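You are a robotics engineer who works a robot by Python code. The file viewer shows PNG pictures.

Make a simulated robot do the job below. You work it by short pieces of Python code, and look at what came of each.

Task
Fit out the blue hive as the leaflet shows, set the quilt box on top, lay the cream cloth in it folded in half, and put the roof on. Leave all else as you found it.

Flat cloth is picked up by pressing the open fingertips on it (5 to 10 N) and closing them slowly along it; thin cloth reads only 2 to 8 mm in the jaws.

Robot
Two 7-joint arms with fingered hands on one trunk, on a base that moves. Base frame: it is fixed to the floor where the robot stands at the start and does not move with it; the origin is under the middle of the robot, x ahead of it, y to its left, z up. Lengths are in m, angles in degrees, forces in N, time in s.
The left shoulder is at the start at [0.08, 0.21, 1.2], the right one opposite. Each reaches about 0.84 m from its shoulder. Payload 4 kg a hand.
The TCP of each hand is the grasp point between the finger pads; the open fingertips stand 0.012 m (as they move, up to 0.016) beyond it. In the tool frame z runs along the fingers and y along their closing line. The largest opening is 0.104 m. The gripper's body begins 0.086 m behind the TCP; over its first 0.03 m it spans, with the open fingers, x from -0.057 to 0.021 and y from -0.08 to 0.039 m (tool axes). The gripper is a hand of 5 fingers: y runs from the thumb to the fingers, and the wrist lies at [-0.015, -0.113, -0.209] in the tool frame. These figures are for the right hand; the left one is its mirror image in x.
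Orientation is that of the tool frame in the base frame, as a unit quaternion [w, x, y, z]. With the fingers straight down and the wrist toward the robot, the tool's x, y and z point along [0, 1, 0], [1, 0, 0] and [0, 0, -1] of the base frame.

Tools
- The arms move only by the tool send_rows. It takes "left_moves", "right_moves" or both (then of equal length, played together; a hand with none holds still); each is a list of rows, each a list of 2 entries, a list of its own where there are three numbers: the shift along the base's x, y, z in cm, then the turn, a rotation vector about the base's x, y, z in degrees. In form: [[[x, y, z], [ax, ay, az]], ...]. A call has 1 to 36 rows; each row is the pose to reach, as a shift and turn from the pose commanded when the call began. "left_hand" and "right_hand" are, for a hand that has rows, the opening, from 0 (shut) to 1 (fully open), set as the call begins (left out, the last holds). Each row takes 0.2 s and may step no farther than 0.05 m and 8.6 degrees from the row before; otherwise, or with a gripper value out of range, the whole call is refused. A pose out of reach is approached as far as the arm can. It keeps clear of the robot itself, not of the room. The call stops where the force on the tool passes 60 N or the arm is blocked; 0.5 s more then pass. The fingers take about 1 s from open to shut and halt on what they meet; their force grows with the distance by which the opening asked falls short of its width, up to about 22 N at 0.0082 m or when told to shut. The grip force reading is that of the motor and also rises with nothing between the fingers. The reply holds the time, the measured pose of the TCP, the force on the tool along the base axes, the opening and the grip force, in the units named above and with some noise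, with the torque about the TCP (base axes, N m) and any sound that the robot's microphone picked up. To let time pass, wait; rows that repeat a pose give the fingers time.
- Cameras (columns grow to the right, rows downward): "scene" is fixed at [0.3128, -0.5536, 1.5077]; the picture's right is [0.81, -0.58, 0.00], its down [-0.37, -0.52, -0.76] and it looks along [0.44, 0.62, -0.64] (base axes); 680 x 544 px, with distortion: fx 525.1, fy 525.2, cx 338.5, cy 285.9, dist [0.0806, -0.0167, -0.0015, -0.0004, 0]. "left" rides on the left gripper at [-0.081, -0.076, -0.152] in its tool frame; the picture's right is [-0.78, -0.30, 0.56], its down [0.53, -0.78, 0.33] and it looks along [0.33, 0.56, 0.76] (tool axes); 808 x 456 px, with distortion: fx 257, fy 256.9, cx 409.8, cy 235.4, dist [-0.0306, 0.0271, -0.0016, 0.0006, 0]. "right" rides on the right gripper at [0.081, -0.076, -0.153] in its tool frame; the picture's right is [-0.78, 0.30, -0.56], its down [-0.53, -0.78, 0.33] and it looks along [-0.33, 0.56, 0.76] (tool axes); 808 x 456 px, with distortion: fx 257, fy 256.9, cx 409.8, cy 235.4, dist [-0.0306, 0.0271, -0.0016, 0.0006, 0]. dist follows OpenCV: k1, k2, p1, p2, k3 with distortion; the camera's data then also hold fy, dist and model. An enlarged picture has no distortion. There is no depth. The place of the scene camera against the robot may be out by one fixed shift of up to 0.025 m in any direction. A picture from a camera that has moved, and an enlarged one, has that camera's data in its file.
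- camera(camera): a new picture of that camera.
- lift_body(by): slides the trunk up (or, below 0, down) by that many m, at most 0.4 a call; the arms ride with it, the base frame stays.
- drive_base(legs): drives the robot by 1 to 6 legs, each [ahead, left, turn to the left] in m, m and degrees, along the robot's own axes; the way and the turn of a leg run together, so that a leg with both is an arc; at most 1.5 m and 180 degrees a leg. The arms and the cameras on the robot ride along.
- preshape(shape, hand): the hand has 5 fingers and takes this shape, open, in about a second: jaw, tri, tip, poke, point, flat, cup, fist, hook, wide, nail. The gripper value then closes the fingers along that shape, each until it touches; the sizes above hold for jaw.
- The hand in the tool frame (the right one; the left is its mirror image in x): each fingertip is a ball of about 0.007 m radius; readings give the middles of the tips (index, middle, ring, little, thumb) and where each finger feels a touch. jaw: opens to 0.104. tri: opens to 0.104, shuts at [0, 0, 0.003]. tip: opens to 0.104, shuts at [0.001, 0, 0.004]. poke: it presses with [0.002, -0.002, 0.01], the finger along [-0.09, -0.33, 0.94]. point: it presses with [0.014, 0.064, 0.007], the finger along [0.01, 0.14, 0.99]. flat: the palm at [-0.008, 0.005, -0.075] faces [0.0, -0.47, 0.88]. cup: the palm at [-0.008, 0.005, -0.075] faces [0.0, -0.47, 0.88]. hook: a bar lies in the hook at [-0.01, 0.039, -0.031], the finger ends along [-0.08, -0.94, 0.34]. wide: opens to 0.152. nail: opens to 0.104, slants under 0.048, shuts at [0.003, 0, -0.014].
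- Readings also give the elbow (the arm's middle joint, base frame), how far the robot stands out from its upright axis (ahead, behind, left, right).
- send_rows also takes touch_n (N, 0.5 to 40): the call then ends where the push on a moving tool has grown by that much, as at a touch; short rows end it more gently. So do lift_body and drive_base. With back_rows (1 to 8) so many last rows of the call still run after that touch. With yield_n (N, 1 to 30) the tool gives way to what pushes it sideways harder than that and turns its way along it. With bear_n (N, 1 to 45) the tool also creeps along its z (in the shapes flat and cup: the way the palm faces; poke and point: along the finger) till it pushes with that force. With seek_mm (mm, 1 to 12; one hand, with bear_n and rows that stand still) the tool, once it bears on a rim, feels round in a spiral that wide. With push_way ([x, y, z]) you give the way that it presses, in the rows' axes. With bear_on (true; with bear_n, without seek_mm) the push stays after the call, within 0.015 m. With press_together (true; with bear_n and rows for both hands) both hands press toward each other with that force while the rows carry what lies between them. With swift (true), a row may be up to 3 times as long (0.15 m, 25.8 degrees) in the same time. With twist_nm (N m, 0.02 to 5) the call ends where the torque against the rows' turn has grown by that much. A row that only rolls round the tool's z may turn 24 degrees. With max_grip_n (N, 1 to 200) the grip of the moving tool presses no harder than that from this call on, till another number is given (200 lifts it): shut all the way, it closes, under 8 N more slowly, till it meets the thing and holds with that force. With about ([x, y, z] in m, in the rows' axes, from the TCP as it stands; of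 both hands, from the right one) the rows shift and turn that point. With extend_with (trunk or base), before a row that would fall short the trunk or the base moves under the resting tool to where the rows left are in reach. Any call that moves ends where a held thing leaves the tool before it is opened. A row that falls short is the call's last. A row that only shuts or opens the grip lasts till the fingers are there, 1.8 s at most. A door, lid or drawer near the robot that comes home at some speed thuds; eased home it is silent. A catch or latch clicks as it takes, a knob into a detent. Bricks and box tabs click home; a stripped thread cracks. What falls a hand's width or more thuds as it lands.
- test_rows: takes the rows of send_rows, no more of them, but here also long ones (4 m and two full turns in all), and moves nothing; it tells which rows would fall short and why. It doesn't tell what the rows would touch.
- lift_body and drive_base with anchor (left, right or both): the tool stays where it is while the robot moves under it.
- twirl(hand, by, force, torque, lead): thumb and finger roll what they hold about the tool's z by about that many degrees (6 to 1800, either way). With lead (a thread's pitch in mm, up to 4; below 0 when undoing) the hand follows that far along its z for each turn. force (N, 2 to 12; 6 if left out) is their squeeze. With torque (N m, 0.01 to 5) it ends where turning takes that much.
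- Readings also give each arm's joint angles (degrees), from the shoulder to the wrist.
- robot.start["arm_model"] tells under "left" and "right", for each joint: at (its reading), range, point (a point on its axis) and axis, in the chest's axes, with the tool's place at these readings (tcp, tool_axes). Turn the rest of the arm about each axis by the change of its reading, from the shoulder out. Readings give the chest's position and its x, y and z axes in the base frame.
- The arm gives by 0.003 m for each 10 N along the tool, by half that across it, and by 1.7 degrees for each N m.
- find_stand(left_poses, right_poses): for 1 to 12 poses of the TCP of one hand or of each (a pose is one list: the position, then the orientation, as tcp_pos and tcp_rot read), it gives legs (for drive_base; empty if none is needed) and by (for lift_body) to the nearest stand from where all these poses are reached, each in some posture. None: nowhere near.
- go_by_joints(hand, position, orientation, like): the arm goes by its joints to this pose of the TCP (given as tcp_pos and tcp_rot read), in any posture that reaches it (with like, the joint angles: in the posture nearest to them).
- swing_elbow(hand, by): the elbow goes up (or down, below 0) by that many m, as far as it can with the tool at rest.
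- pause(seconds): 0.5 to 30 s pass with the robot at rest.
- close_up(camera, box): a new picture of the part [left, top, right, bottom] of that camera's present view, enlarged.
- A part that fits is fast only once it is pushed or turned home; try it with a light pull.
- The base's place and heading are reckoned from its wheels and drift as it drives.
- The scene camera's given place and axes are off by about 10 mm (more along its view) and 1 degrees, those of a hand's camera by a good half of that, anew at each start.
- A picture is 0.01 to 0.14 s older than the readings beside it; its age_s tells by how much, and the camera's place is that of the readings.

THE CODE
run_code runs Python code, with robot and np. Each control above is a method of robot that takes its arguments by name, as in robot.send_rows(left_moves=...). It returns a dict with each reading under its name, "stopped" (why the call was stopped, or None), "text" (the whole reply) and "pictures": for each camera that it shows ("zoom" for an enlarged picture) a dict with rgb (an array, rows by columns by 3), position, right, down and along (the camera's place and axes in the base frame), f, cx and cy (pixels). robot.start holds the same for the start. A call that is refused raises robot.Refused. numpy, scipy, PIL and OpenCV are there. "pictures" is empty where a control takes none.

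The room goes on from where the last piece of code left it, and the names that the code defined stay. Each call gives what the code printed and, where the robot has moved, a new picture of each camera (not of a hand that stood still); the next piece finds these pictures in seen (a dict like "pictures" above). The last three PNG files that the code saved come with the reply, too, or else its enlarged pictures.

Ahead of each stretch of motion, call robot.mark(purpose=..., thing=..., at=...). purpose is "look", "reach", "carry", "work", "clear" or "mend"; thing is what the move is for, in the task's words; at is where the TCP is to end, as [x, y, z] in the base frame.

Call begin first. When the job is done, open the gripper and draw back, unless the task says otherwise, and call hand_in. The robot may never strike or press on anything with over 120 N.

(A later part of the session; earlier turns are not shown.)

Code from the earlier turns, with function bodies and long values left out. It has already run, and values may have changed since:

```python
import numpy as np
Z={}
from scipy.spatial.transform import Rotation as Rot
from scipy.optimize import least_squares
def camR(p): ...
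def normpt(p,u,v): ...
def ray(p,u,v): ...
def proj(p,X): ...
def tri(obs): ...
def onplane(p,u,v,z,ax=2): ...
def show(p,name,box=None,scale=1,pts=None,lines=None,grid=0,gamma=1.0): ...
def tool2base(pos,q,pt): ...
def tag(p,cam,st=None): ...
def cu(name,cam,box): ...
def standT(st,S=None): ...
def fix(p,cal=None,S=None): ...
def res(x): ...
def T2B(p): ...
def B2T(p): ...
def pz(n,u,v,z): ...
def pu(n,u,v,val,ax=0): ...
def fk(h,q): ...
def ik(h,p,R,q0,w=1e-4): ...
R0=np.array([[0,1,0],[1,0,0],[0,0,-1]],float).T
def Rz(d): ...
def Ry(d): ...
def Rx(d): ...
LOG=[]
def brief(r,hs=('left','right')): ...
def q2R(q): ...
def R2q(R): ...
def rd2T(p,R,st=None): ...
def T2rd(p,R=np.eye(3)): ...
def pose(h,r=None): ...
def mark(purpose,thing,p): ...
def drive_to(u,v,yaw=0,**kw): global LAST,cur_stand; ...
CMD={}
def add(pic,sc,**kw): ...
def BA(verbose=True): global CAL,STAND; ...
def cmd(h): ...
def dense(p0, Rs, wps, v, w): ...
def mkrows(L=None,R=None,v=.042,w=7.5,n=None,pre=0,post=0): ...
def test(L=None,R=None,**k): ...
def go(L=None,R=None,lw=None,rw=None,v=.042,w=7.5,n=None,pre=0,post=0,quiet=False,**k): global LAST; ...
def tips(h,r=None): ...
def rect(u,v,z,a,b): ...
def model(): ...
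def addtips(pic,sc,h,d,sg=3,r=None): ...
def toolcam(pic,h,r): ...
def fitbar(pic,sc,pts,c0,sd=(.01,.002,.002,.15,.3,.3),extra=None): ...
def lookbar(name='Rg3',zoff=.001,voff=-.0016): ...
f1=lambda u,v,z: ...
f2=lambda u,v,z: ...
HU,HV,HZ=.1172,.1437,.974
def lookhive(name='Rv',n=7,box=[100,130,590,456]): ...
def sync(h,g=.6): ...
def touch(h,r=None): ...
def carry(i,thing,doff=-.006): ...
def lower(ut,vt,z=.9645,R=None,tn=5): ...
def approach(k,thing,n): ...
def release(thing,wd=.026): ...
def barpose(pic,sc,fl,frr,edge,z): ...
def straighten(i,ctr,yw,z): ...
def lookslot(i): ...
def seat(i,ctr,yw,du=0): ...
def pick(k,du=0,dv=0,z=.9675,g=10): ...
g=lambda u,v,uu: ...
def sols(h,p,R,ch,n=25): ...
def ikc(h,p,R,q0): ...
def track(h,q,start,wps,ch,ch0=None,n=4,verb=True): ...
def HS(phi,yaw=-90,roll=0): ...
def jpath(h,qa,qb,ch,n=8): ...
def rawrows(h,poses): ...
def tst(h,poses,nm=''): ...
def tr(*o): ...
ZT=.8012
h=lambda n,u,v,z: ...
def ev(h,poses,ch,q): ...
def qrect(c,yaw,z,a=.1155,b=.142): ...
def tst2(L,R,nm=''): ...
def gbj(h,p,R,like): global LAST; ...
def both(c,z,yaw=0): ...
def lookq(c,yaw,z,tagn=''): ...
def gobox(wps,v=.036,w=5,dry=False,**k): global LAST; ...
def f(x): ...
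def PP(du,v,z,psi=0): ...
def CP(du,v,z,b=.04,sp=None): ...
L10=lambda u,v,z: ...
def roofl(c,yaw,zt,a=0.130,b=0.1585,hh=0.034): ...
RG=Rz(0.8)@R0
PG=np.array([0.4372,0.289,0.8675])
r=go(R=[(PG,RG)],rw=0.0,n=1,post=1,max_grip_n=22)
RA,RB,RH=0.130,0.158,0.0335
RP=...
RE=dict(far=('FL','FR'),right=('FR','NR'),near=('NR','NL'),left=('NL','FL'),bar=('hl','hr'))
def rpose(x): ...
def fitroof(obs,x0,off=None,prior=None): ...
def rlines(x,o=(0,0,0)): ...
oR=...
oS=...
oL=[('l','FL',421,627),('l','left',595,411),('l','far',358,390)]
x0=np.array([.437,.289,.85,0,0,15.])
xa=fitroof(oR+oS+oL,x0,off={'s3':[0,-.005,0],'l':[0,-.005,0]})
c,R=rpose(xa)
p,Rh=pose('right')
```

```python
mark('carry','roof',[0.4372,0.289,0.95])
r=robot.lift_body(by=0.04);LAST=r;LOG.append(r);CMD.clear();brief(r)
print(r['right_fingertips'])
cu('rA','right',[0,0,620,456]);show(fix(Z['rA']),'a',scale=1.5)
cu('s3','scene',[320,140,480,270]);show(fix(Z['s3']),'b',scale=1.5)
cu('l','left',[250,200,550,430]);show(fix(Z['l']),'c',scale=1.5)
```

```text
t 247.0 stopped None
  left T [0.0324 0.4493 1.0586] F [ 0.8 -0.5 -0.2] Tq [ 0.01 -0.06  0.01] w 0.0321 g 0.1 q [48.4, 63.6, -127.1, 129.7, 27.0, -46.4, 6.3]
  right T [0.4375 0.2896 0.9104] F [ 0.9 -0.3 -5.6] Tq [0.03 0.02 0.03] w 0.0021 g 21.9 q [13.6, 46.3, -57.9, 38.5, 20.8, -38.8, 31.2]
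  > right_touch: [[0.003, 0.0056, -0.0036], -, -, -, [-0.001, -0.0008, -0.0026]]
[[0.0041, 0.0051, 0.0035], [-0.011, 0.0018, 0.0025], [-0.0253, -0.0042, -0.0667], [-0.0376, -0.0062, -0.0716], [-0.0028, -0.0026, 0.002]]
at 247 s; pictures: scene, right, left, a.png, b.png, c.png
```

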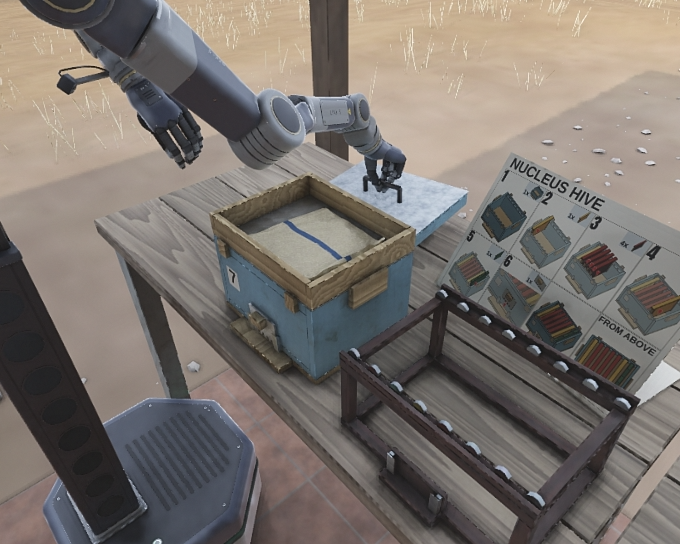

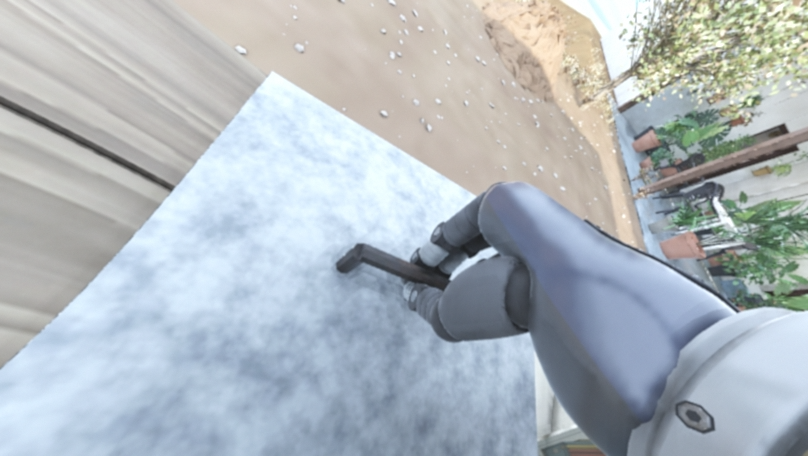

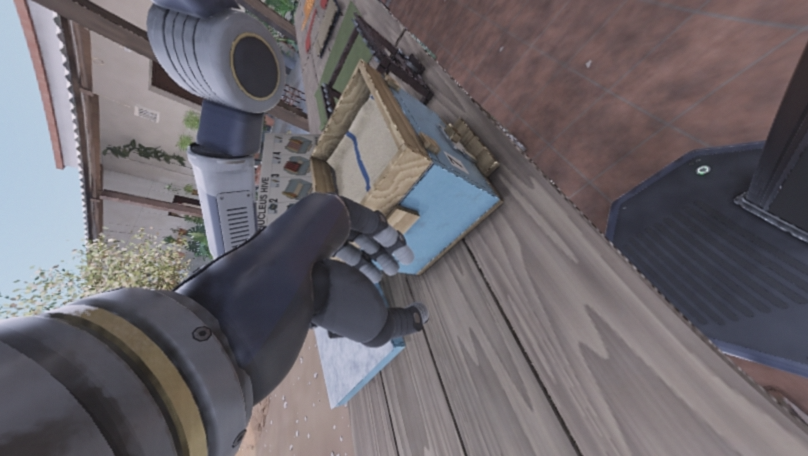

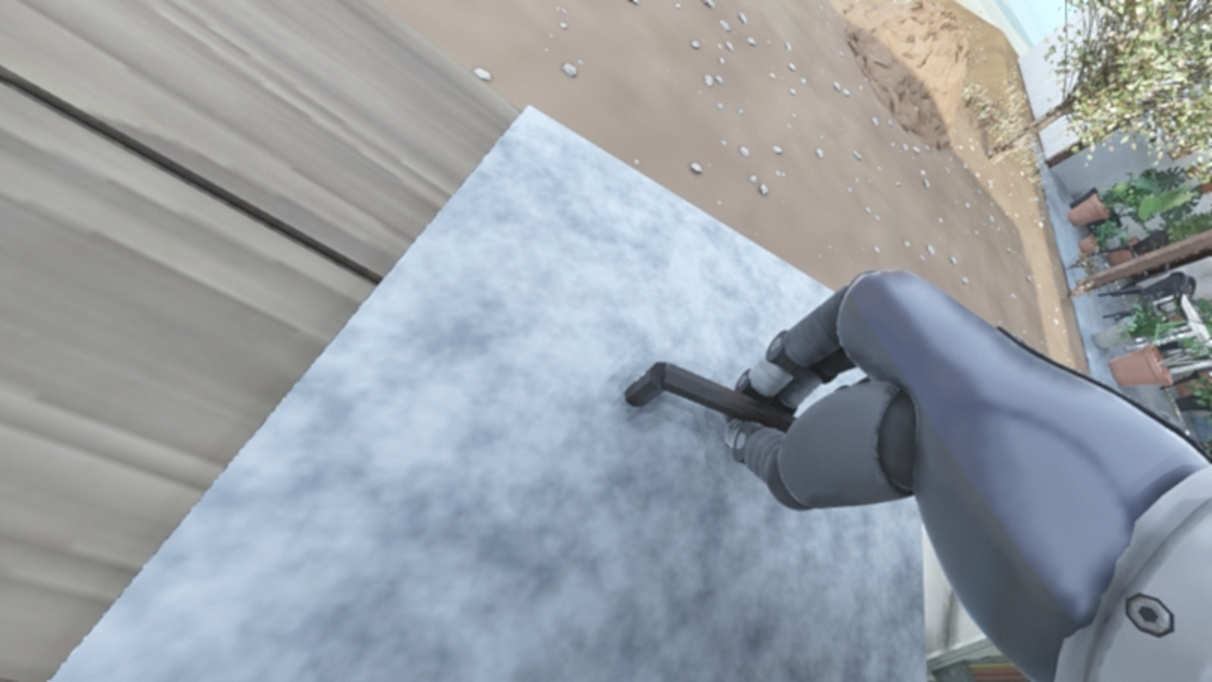

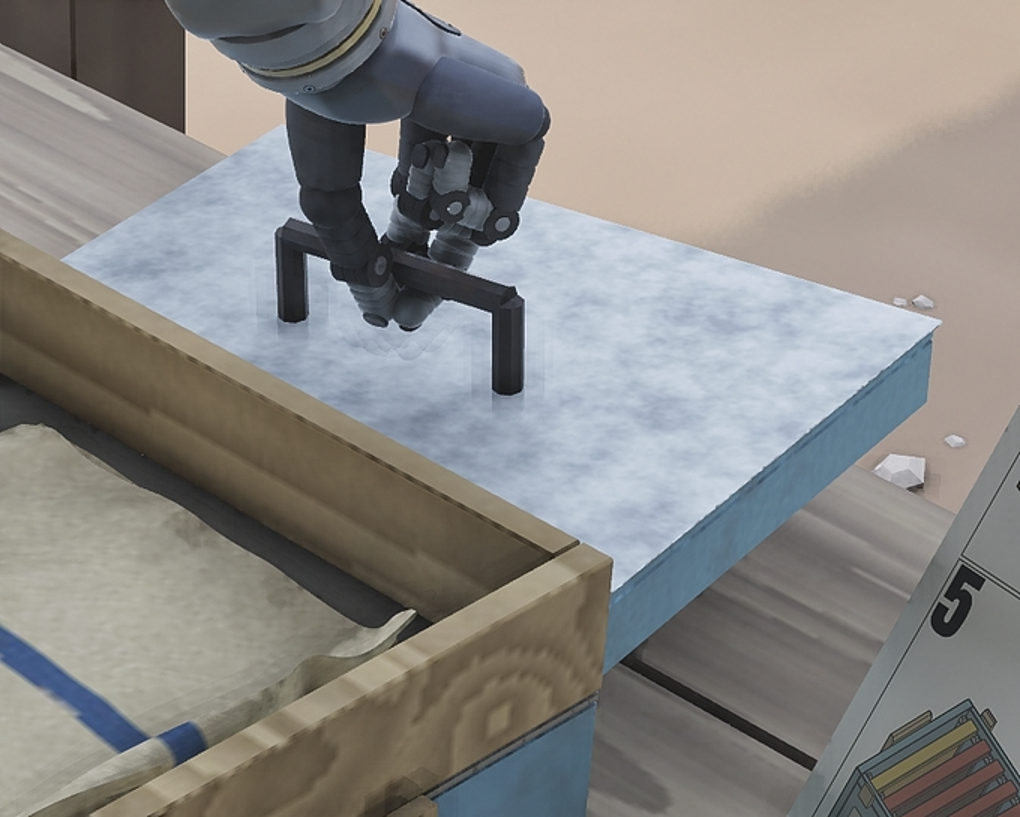

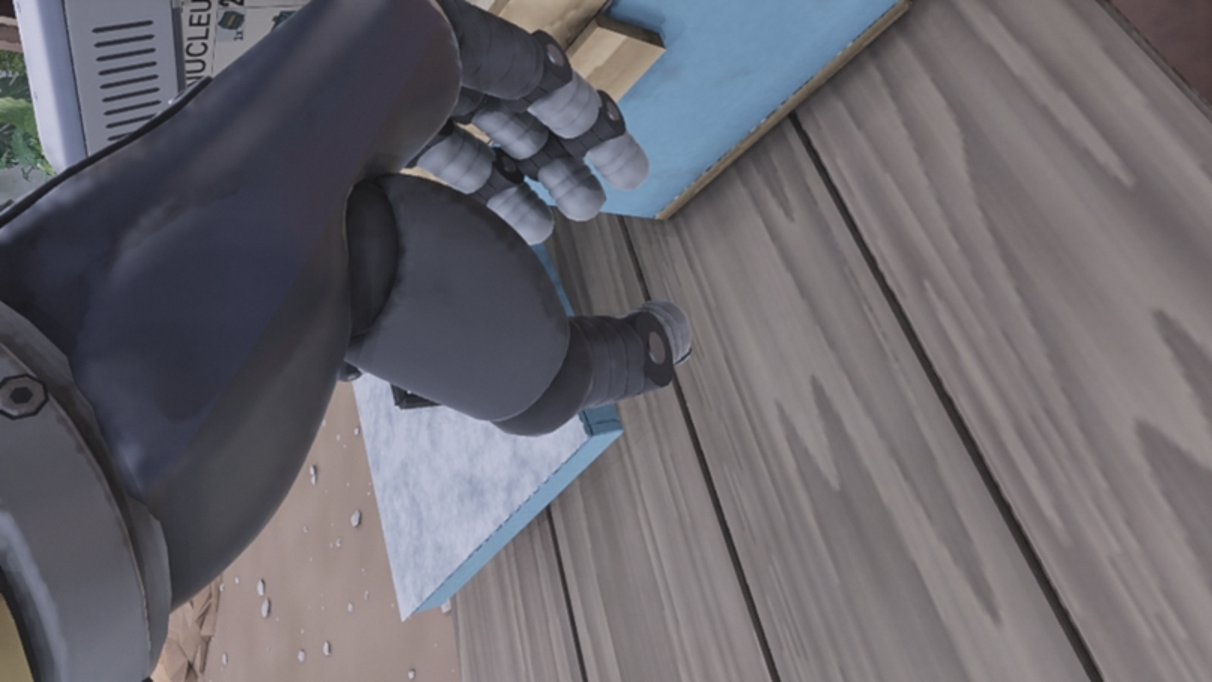

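```python
oR=[('rA','FL',529,105),('rA','left',62,680),('rA','far',836,290),('rA','right',924,680),('rA','right',920,525),('rA','hl',664,376),('rA','fl',637,396),('rA','bar',780,418)]
oS=[('s3','far',366,150),('s3','FR',942,322),('s3','right',612,597),('s3','left',62,260),('s3','left',283,124),('s3','hl',291,236),('s3','hr',508,304),('s3','fr',508,388),('s3','fl',293,316)]
oL=[('l','FL',404,620),('l','NL',589,436),('l','far',353,380)]
xr=fitroof(oR,x0)
xa=fitroof(oR+oS+oL,x0,off={'s3':[0,-.005,0],'l':[0,-.005,0]})
c,R=rpose(xa);p,Rh=pose('right');print('bar in tool',Rh.T@(c+R@[0,0,RH]-p))
cu('rA','right',[0,0,620,456]);show(fix(Z['rA']),'a',scale=1.5,lines=rlines(xr))
cu('s3','scene',[320,140,480,270]);show(fix(Z['s3']),'b',scale=1.5,lines=rlines(xa,(0,-.005,0)))
```

```text
roof [0.4444 0.2868 0.8829] rpy [-2.16 -1.33  9.32] res [-0.2 -0.8 -0.3 -1.4  0.8  0.1 -0.3 -0.9  0.6 -1.5 -2.2]
roof [0.4434 0.287  0.884 ] rpy [-2.8  -1.42  9.02] res [ 0.1 -0.2  1.4 -0.9  2.8  2.  -1.1 -0.7  0.3 -1.1 -2.6  0.2  1.8 -0.5  1.4  0.2  1.1 -0.5  1.1  1.8  2.1  1.6  0.8 -0.1  0.5  0.3  2.   0.5  0.2 -0.4]
bar in tool [-0.0012  0.0048 -0.0071]
at 247 s; pictures: a.png, b.png
```

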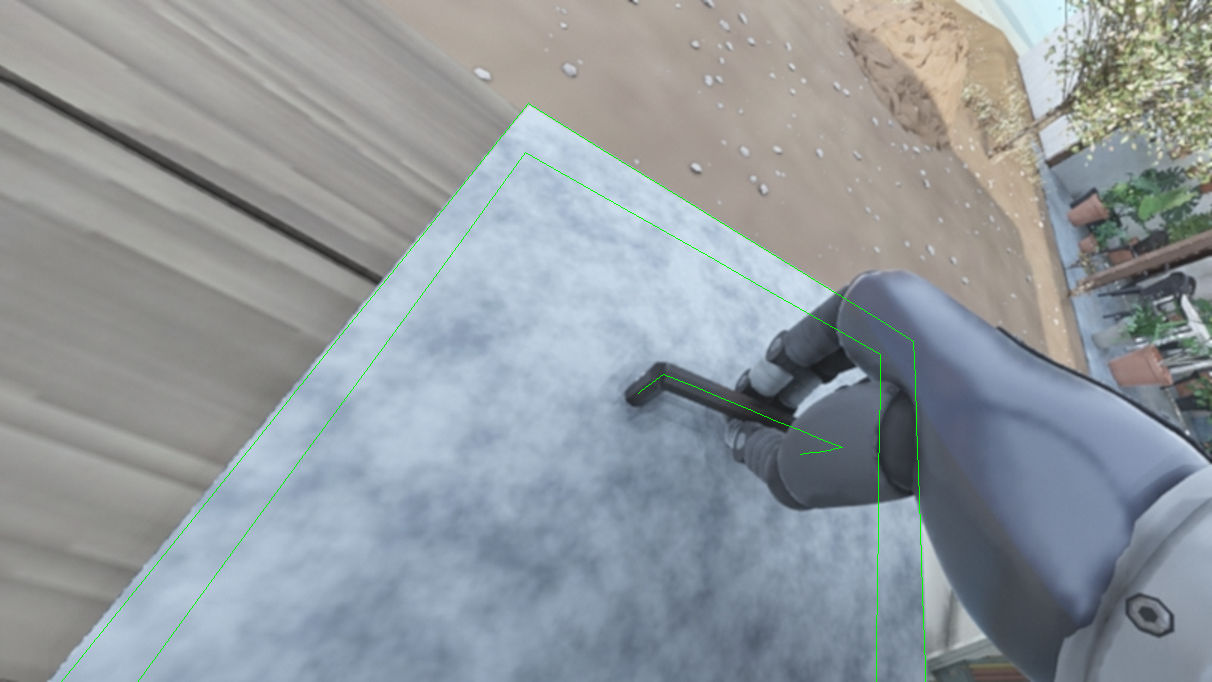

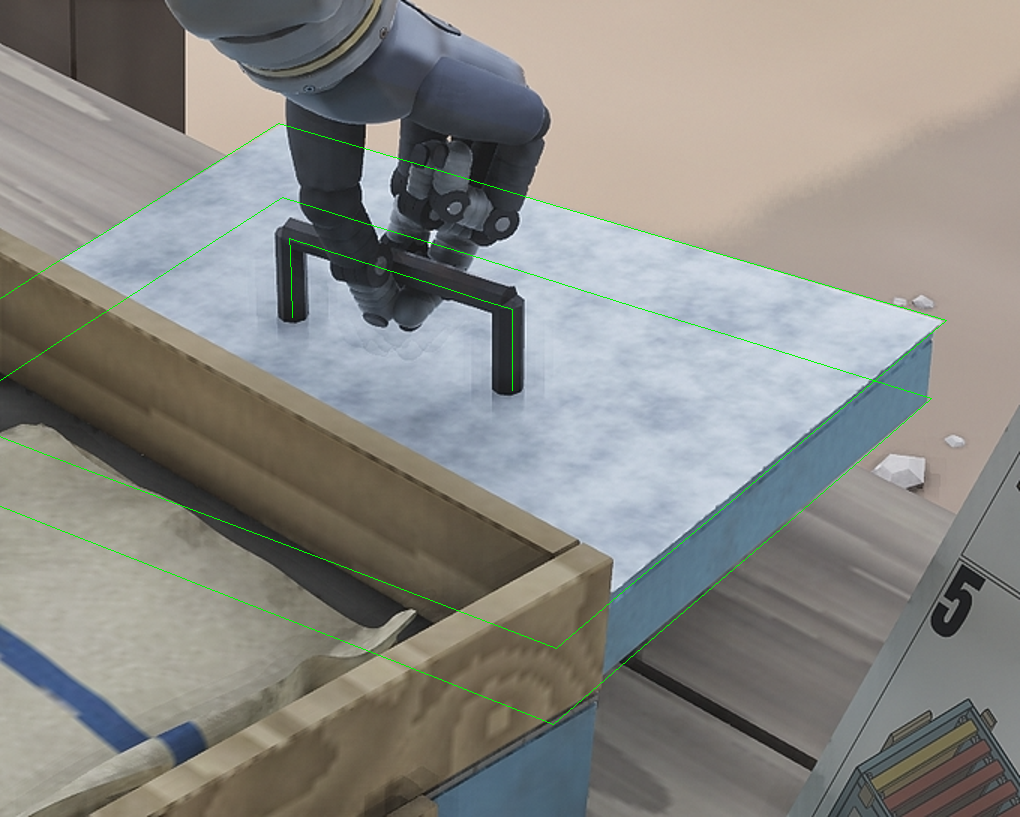

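```python
cu('s0','scene',[400,120,680,344]);show(fix(Z['s0']),'a',scale=1.5)
cu('l0','left',[200,60,400,260]);show(fix(Z['l0']),'b',scale=1.5)
RP1=Rz(-8.2)@R0
test(R=[([0.4375,0.2896,1.07],Rz(-3)@R0,0.03),([0.28,0.22,1.075],RP1),([HU-0.005,HV+0.002,1.075],RP1)],v=0.03)
print(LAST['text'])
```

```text
19 rows: every row is in reach
right fingertips at the last pose, as now bent (base frame): [[0.732, 0.116, 1.071], [0.728, 0.101, 1.072], [0.72, 0.088, 1.14], [0.718, 0.076, 1.145], [0.724, 0.111, 1.073]]
time: 247.0
left_tcp_pos: [0.6204, 0.4076, 1.0586]
left_tcp_rot: [-0.004, 0.991, 0.043, 0.129]
left_ft_force: [0.8, -0.4, -0.2]
left_ft_torque: [0.02, -0.06, 0.01]
left_gripper_width: 0.0321
left_grasp_force: 0.1
left_shape: jaw
left_fingertips: [[-0.0064, 0.0228, 0.0037], [0.0108, 0.0229, 0.004], [0.0284, 0.023, 0.0016], [0.0434, 0.0251, -0.0115], [0.0003, -0.0233, 0.0037]]
left_joint angles: [48.4, 63.6, -127.1, 129.7, 27.0, -46.4, 6.3]
left_elbow: [0.5691, 0.8176, 1.2927]
right_tcp_pos: [1.0383, 0.2851, 0.9104]
right_tcp_rot: [-0.002, 0.671, 0.742, -0.002]
right_ft_force: [0.9, -0.2, -5.6]
right_ft_torque: [0.03, 0.02, 0.03]
right_gripper_width: 0.0021
right_grasp_force: 21.9
right_shape: tri
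right_fingertips: [[0.0041, 0.0051, 0.0035], [-0.011, 0.0018, 0.0025], [-0.0253, -0.0042, -0.0667], [-0.0376, -0.0062, -0.0716], [-0.0028, -0.0026, 0.002]]
right_touch: [[0.003, 0.0056, -0.0036], -, -, -, [-0.001, -0.0008, -0.0026]]
right_joint angles: [13.6, 46.3, -57.9, 38.5, 20.8, -38.8, 31.2]
right_elbow: [0.6677, 0.1208, 1.2004]
trunk travel left (down, up): [-0.789, 0.051]
robot x, y, heading: [0.3624, 0.3653, 5.7]
stands out: [0.711, 0.27, 0.491, 0.35]
chest position: [0.3679, 0.3702, 1.414]
chest axes: [[0.9951, 0.0988, -0.0037], [-0.0988, 0.9951, 0.0], [0.0037, 0.0004, 1.0]]
at 247 s; pictures: scene, a.png, b.png
```

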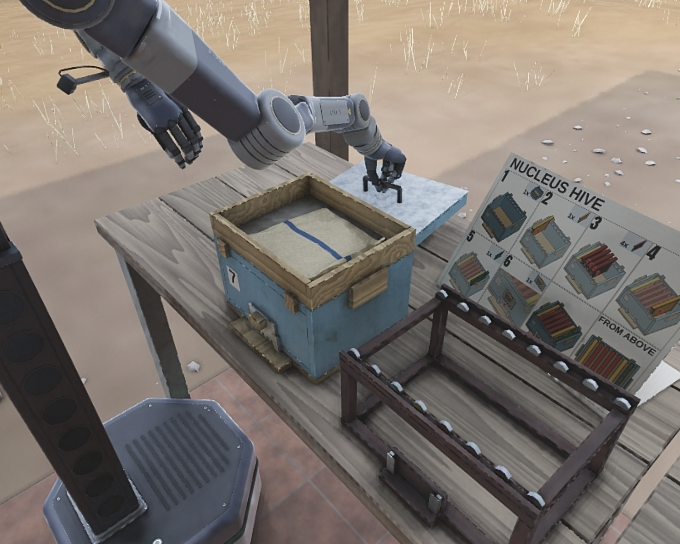

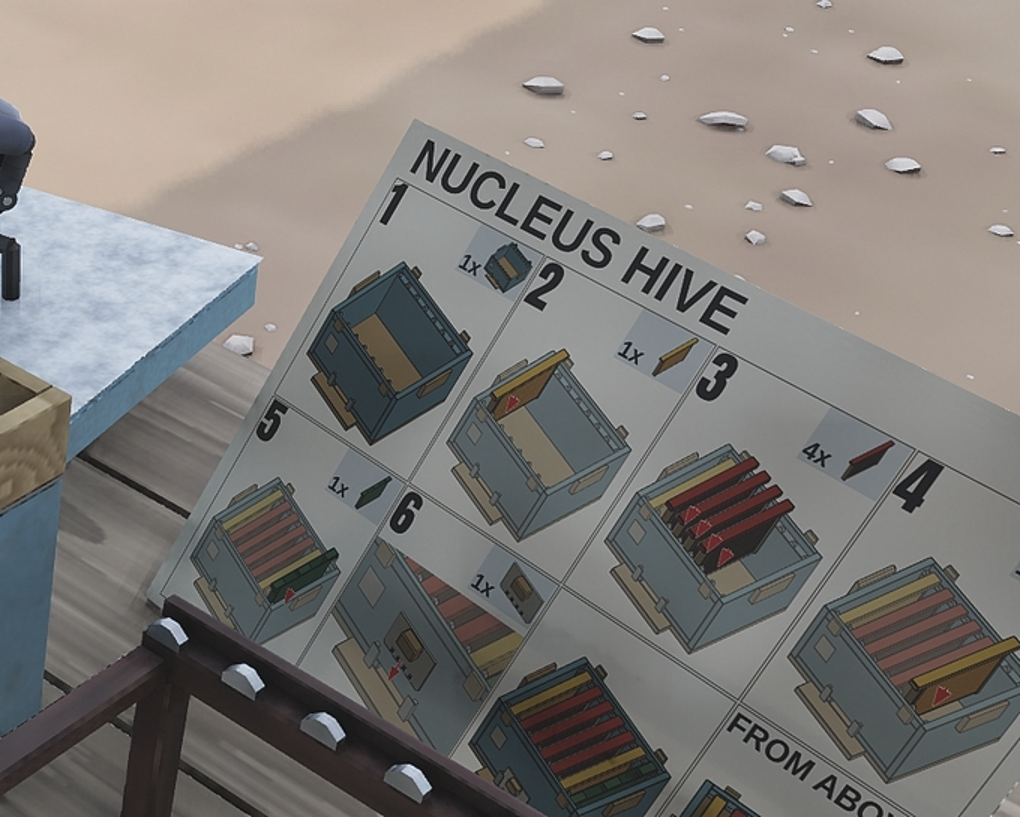

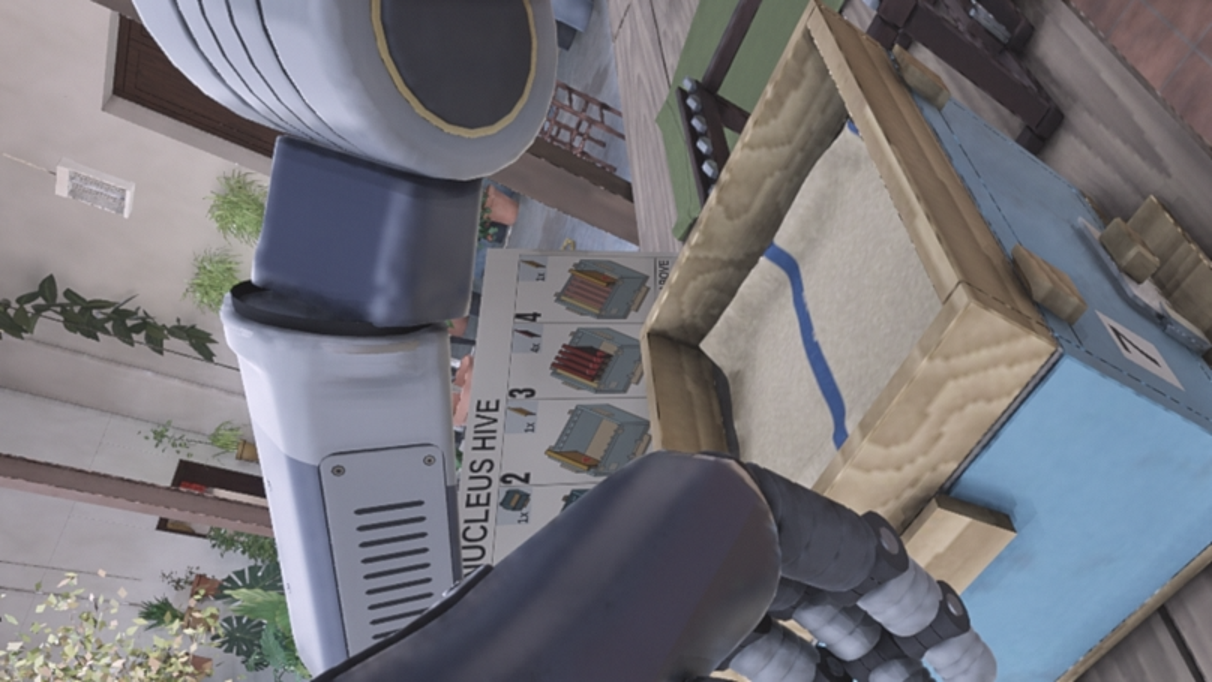

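```python
print('bottom-left',h('s0',148,597,ZT+.003))
for z in (1.0,1.03,1.06,1.09): print(z,h('s0',415,119,z),h('s0',1015,412,z),h('l0',487,250,z),h('l0',458,560,z))
print(tr(('s0',1.5,740,315),('l0',1.5,485,402)))
print(tr(('s0',1.5,540,287),('l0',1.5,513,478)))
```

```text
bottom-left [0.3676 0.0381 0.8042]
1.0 [0.6357 0.0842 1.    ] [ 0.5781 -0.29    1.    ] [ 0.7474 -0.9     1.    ] [ 0.7928 -0.279   1.    ]
1.03 [0.5788 0.0517 1.03  ] [ 0.5245 -0.301   1.03  ] [ 0.6147 -0.6733  1.03  ] [ 0.6529 -0.1504  1.03  ]
1.06 [0.5219 0.0192 1.06  ] [ 0.471  -0.3121  1.06  ] [ 0.4819 -0.4465  1.06  ] [ 0.5129 -0.0217  1.06  ]
1.09 [ 0.465  -0.0133  1.09  ] [ 0.4174 -0.3232  1.09  ] [ 0.3491 -0.2198  1.09  ] [0.373 0.107 1.09 ]
(array([ 0.4784, -0.1897,  1.0525]), array([0.0024, 0.0024]))
(array([ 0.4744, -0.0947,  1.0284]), array([0.0027, 0.0027]))
at 247 s; pictures: none, as the robot has not moved
```

```python
PH=np.array([0.1115,0.1475,1.108])
mark('carry','roof',[0.1115,0.1475,1.06])
r=robot.lift_body(by=0.045);LAST=r;LOG.append(r);CMD.clear();brief(r,['right'])
print(r['right_fingertips'])
wp=[([0.43,0.288,1.12],Rz(-3)@R0,0.05),([0.28,0.22,1.12],RP1,0.05),(PH,RP1)]
kw,_=mkrows(R=wp,v=0.022,w=3)
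t=robot.test_rows(**kw);print(len(kw['right_moves']),t['text'])
if 'every row' in t['text'] and r['right_ft_force'][2]<-3:
    r=go(R=wp,v=0.022,w=3)
    print(r['right_fingertips'],'elbow',rd2T(r['right_elbow'],np.eye(3))[0])
cu('rA','right',[0,0,620,456]);show(fix(Z['rA']),'a',scale=1.5)
cu('s3','scene',[185,130,440,335]);show(fix(Z['s3']),'b',scale=1.5)
cu('l','left',[230,30,530,290]);show(fix(Z['l']),'c',scale=1.5)
```

```text
t 248.2 stopped None
  right T [0.4372 0.2894 0.9562] F [ 0.5  0.1 -6. ] Tq [-0.02  0.02 -0.04] w 0.0011 g 22.7 q [13.6, 46.3, -57.8, 38.5, 20.7, -38.9, 31.2]
  > right_touch: [[0.0107, 0.0037, -0.0082], -, -, -, [-0.0002, -0.0028, -0.0073]]
[[0.011, 0.0024, 0.0019], [-0.0116, 0.0019, 0.0021], [-0.0253, -0.0042, -0.0667], [-0.0376, -0.0062, -0.0716], [0.0005, -0.0027, 0.0008]]
25 every row is in reach
right fingertips at the last pose, as now bent (base frame): [[0.729, 0.125, 1.104], [0.727, 0.103, 1.104], [0.719, 0.09, 1.172], [0.718, 0.078, 1.177], [0.723, 0.115, 1.105]]
t 254.4 stopped None
  right T [0.1123 0.1495 1.1066] F [-0.3  0.4 -6.1] Tq [ 0.03  0.04 -0.04] w 0.0 g 22.4 q [84.5, -25.9, -42.4, 130.5, 6.7, -81.5, -40.3]
  > right_touch: [[0.0102, 0.0064, -0.0129], [-0.0147, 0.0109, -0.0137], -, -, [0.0014, -0.0022, -0.0084]]
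  > right joints allow a turn about the tool's z of: [90.0, -240.0]
[[0.0111, 0.003, 0.0027], [-0.0123, -0.0019, 0.0007], [-0.0253, -0.0042, -0.0667], [-0.0376, -0.0062, -0.0716], [0.0003, -0.0006, 0.0015]] elbow [-0.176   0.3684  1.1982]
at 254 s; pictures: scene, right, left, a.png, b.png, c.png
```

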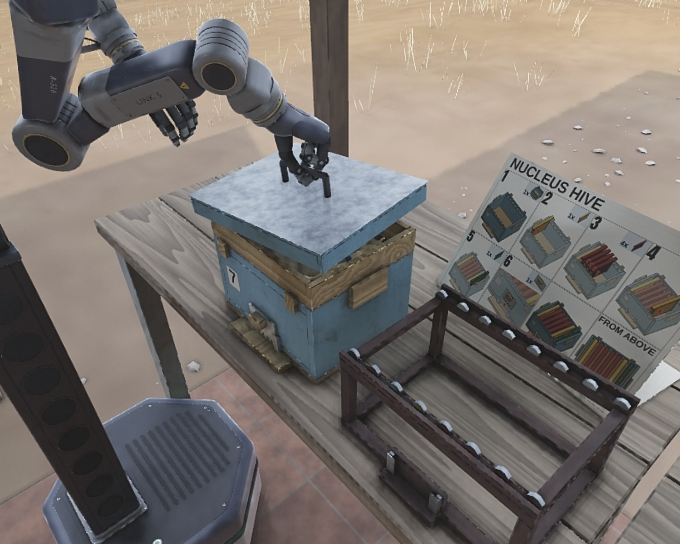

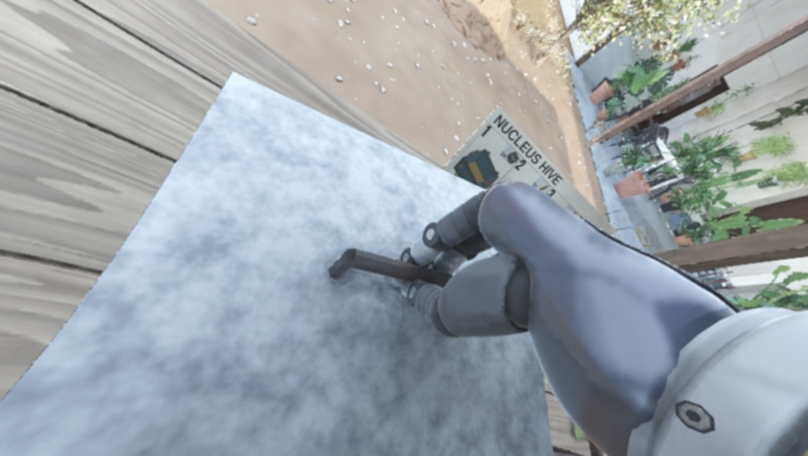

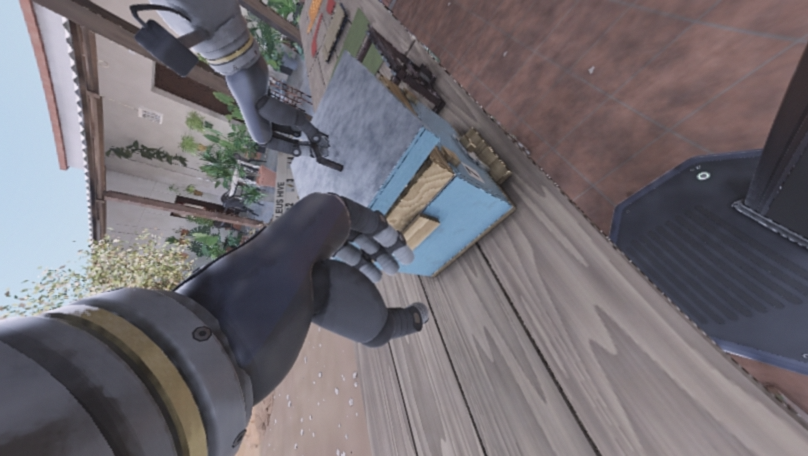

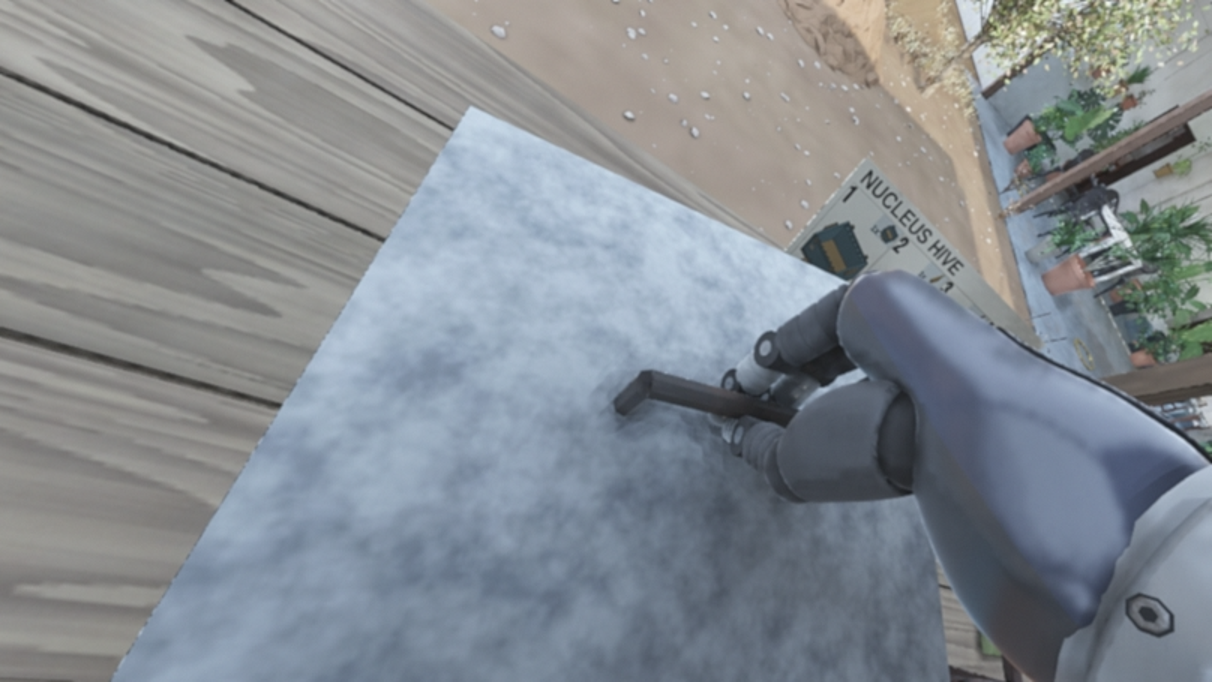

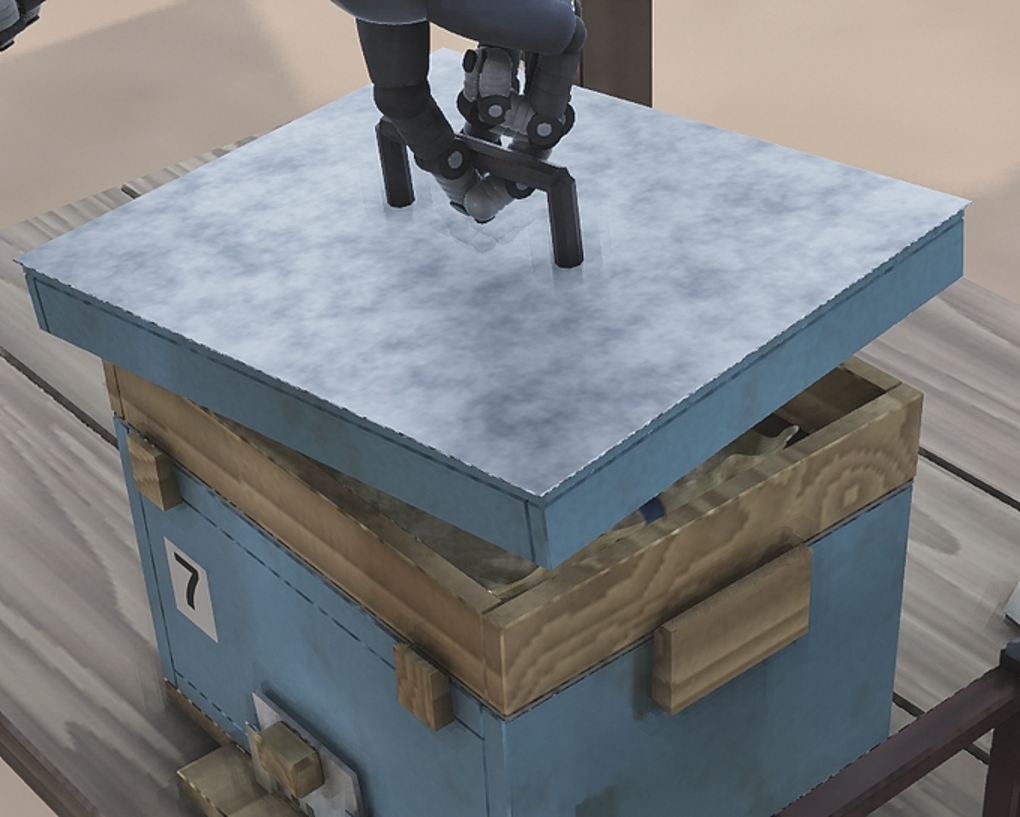

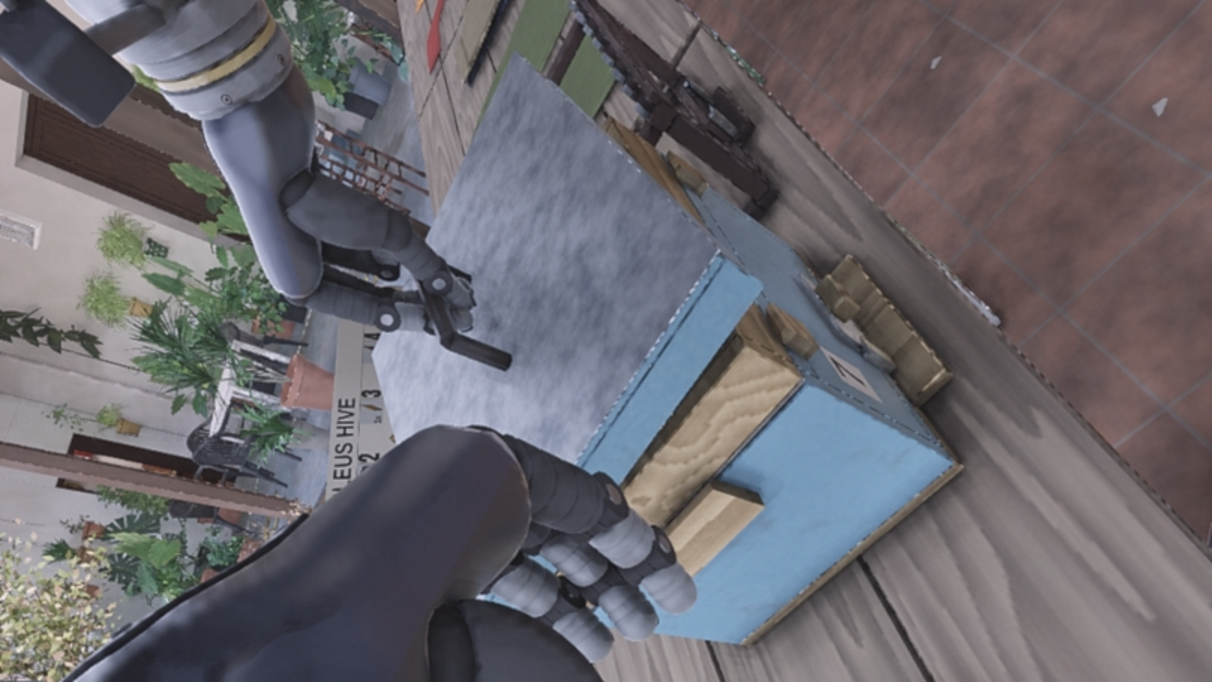

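```python
oR=[('rA','FL',471,106),('rA','left',113,680),('rA','far',845,281),('rA','right',947,680),('rA','right',933,548),('rA','hl',650,382),('rA','fl',624,404),('rA','bar',785,414)]
oS=[('s3','FL',441,48),('s3','FR',971,202),('s3','NR',543,496),('s3','NL',14,260),('s3','hr',562,182),('s3','fr',568,260),('s3','fl',400,200)]
oL=[('l','NR',514,53),('l','NL',720,250),('l','FR',372,352),('l','left',577,463),('l','far',396,440),('l','fl',505,361),('l','hl',448,340)]
x0=np.array([HU,HV,1.08,0,0,0.])
xr=fitroof(oR,x0);xs=fitroof(oS,x0);xl=fitroof(oL,x0)
xa=fitroof(oR+oS+oL,x0)
c,R=rpose(xa);p,Rh=pose('right');print('bar in tool',Rh.T@(c+R@[0,0,RH]-p));print(B2T(rlines(xa)[1]).round(3))
for i in range(3):
    r=robot.pause(seconds=0.5);LAST=r
    print(r['time'],r['right_fingertips'],r['right_ft_force'],r.get('right_touch'))
    cu('p%d'%i,'scene',[185,130,440,335])
    show(fix(Z['p%d'%i]),'abc'[i],scale=1.5,lines=rlines(xa))
```

```text
roof [0.119  0.1488 1.0812] rpy [-3.69 -1.15  7.56] res [-0.4 -0.4 -0.2 -0.8  0.8 -0.4 -0.8 -0.2  1.2 -1.4 -1.5]
roof [0.1196 0.1519 1.0827] rpy [-4.48 -1.33  6.89] res [-0.1 -0.5 -0.  -0.9 -0.4 -0.8 -0.4 -0.5 -0.1  1.9  1.   0.5 -0.1  0.3]
roof [0.1173 0.1456 1.0851] rpy [-4.14 -2.04  7.64] res [ 0.8 -2.1 -0.8 -0.2 -1.1  1.4 -2.5  1.5  0.8  1.2  3.7  1.2]
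roof [0.1167 0.1481 1.0851] rpy [-4.04 -1.51  7.36] res [ 0.1 -2.   1.8  0.6  4.4  3.3  0.6  1.4  2.5  0.  -2.6 -1.8 -1.9  1.1 -0.9  2.   1.7 -2.3 -0.1  0.6  2.3  1.5  0.9 -0.7  0.2  1.1 -3.  -0.7  1.3  0.5  2.
 -0.8  0.3  1.4  2.7  3.9  3. ]
bar in tool [ 0.0014  0.0032 -0.0119]
[[ 0.225  0.317  1.045]
 [ 0.264  0.008  1.067]
 [ 0.011 -0.025  1.06 ]
 [-0.029  0.284  1.038]
 [ 0.225  0.317  1.045]]
254.9 [[0.0105, 0.0036, 0.0046], [-0.0078, -0.0021, 0.0016], [-0.0253, -0.0042, -0.0667], [-0.0376, -0.0062, -0.0716], [0.0018, -0.0003, 0.0007]] [1.2, -0.6, -6.0] [[0.0106, 0.0072, -0.0128], [-0.0063, 0.0108, -0.0133], None, None, [0.0029, -0.0014, -0.003]]
255.5 [[0.0084, 0.0038, 0.004], [-0.0115, -0.0021, 0.0004], [-0.0253, -0.0042, -0.0667], [-0.0376, -0.0062, -0.0716], [0.0, -0.0011, -0.0002]] [0.1, -0.4, -5.7] [[0.0087, 0.0073, -0.0137], [-0.0144, 0.0112, -0.0135], None, None, [-0.0001, -0.0023, -0.007]]
256.0 [[0.0105, 0.0042, 0.0036], [-0.008, -0.0027, 0.0013], [-0.0253, -0.0042, -0.0667], [-0.0376, -0.0062, -0.0716], [0.0028, -0.0015, 0.0011]] [-0.5, 0.2, -6.3] [[0.0103, 0.0065, -0.0148], [-0.007, 0.0109, -0.0142], None, None, [0.0011, -0.0013, -0.003]]
at 256 s; pictures: scene, a.png, b.png, c.png
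```

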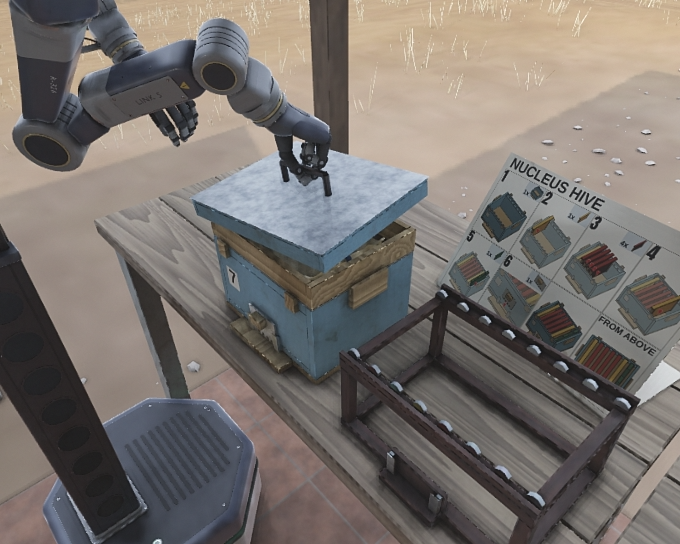

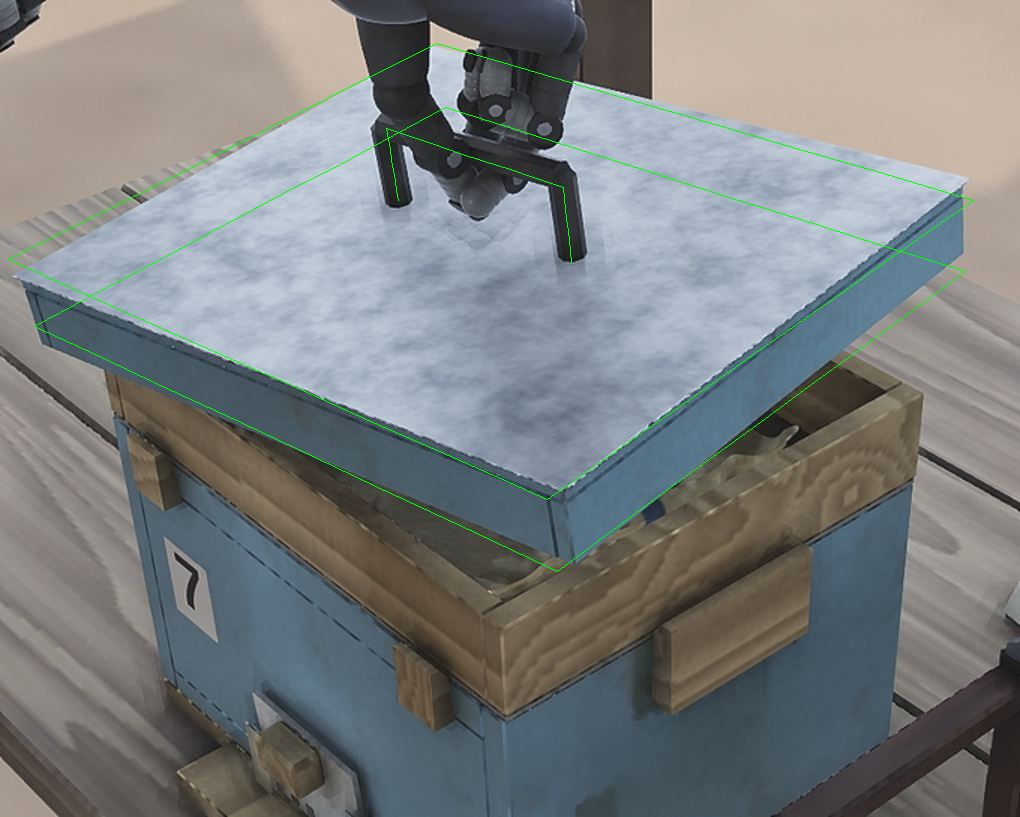

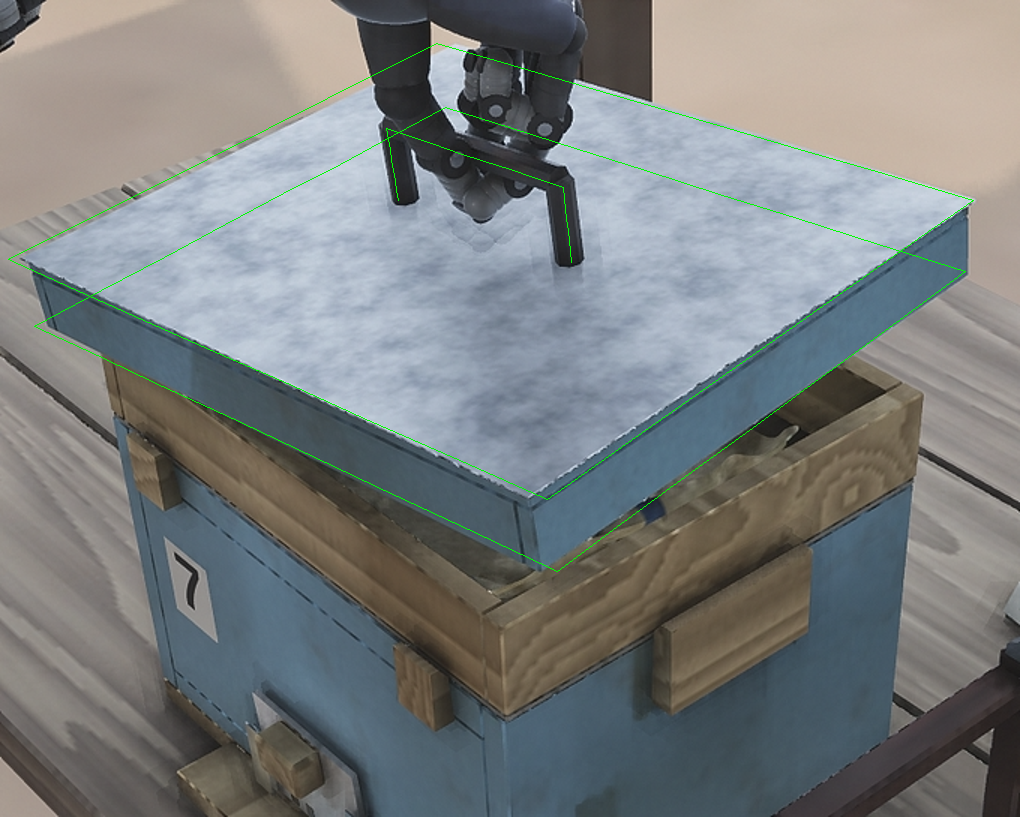

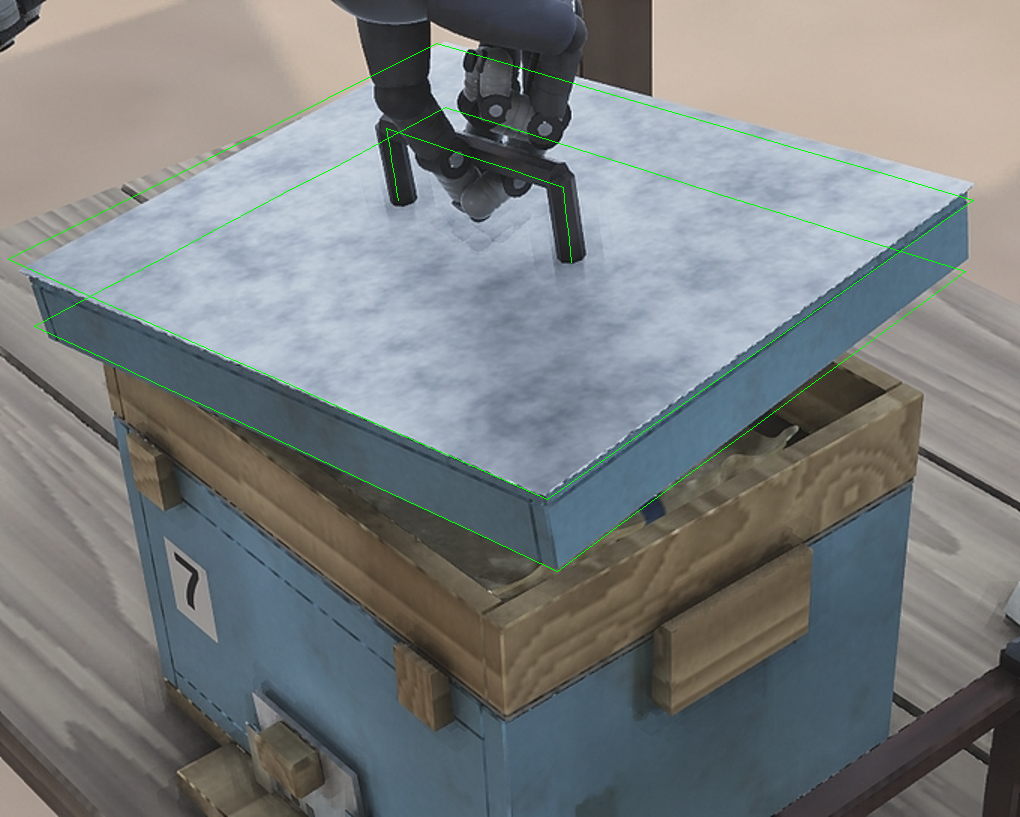

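```python
RP2=Rz(-15.2)@R0
c0,_=cmd('right');print(c0)
PH2=c0+[-0.001,-0.004,-0.003]
mark('carry','roof',[PH2[0],PH2[1],1.05])
r=go(R=[(PH2,RP2)],n=6,post=2,max_grip_n=12)
print(r['right_fingertips'])
for i in range(2):
    if i: r=robot.pause(seconds=0.5);LAST=r;print(r['time'],r['right_fingertips'],r['right_ft_force'],r.get('right_touch'))
    cu('p%d'%i,'scene',[185,130,440,335])
    show(fix(Z['p%d'%i]),'ab'[i],scale=1.5)
cu('l','left',[230,30,530,290]);show(fix(Z['l']),'c',scale=1.5)
cu('rA','right',[0,0,620,456])
```

```text
[0.1115 0.1475 1.108 ]
t 258.0 stopped None
  right T [0.111  0.1441 1.1025] F [-0.2  0.9 -6.1] Tq [ 0.01  0.02 -0.09] w 0.0 g 12.1 q [84.3, -29.4, -42.7, 130.8, 1.4, -76.4, -35.2]
  > right_touch: [[0.01, 0.008, -0.0126], [-0.0081, 0.0076, -0.0123], -, -, [0.0011, -0.0004, -0.0047]]
  > right joints allow a turn about the tool's z of: [90.0, -240.0]
[[0.0094, 0.0049, 0.0049], [-0.0088, -0.0015, 0.0008], [-0.0253, -0.0042, -0.0667], [-0.0376, -0.0062, -0.0716], [0.0019, -0.0019, 0.0016]]
258.5 [[0.0083, 0.0055, 0.0046], [-0.0088, -0.0015, 0.0008], [-0.0253, -0.0042, -0.0667], [-0.0376, -0.0062, -0.0716], [0.0011, -0.0014, 0.0023]] [-1.0, -0.5, -6.4] [[0.0078, 0.0082, -0.0131], [-0.0081, 0.0096, -0.0136], None, None, [0.0013, -0.0009, -0.003]]
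at 258 s; pictures: scene, right, a.png, b.png, c.png
```

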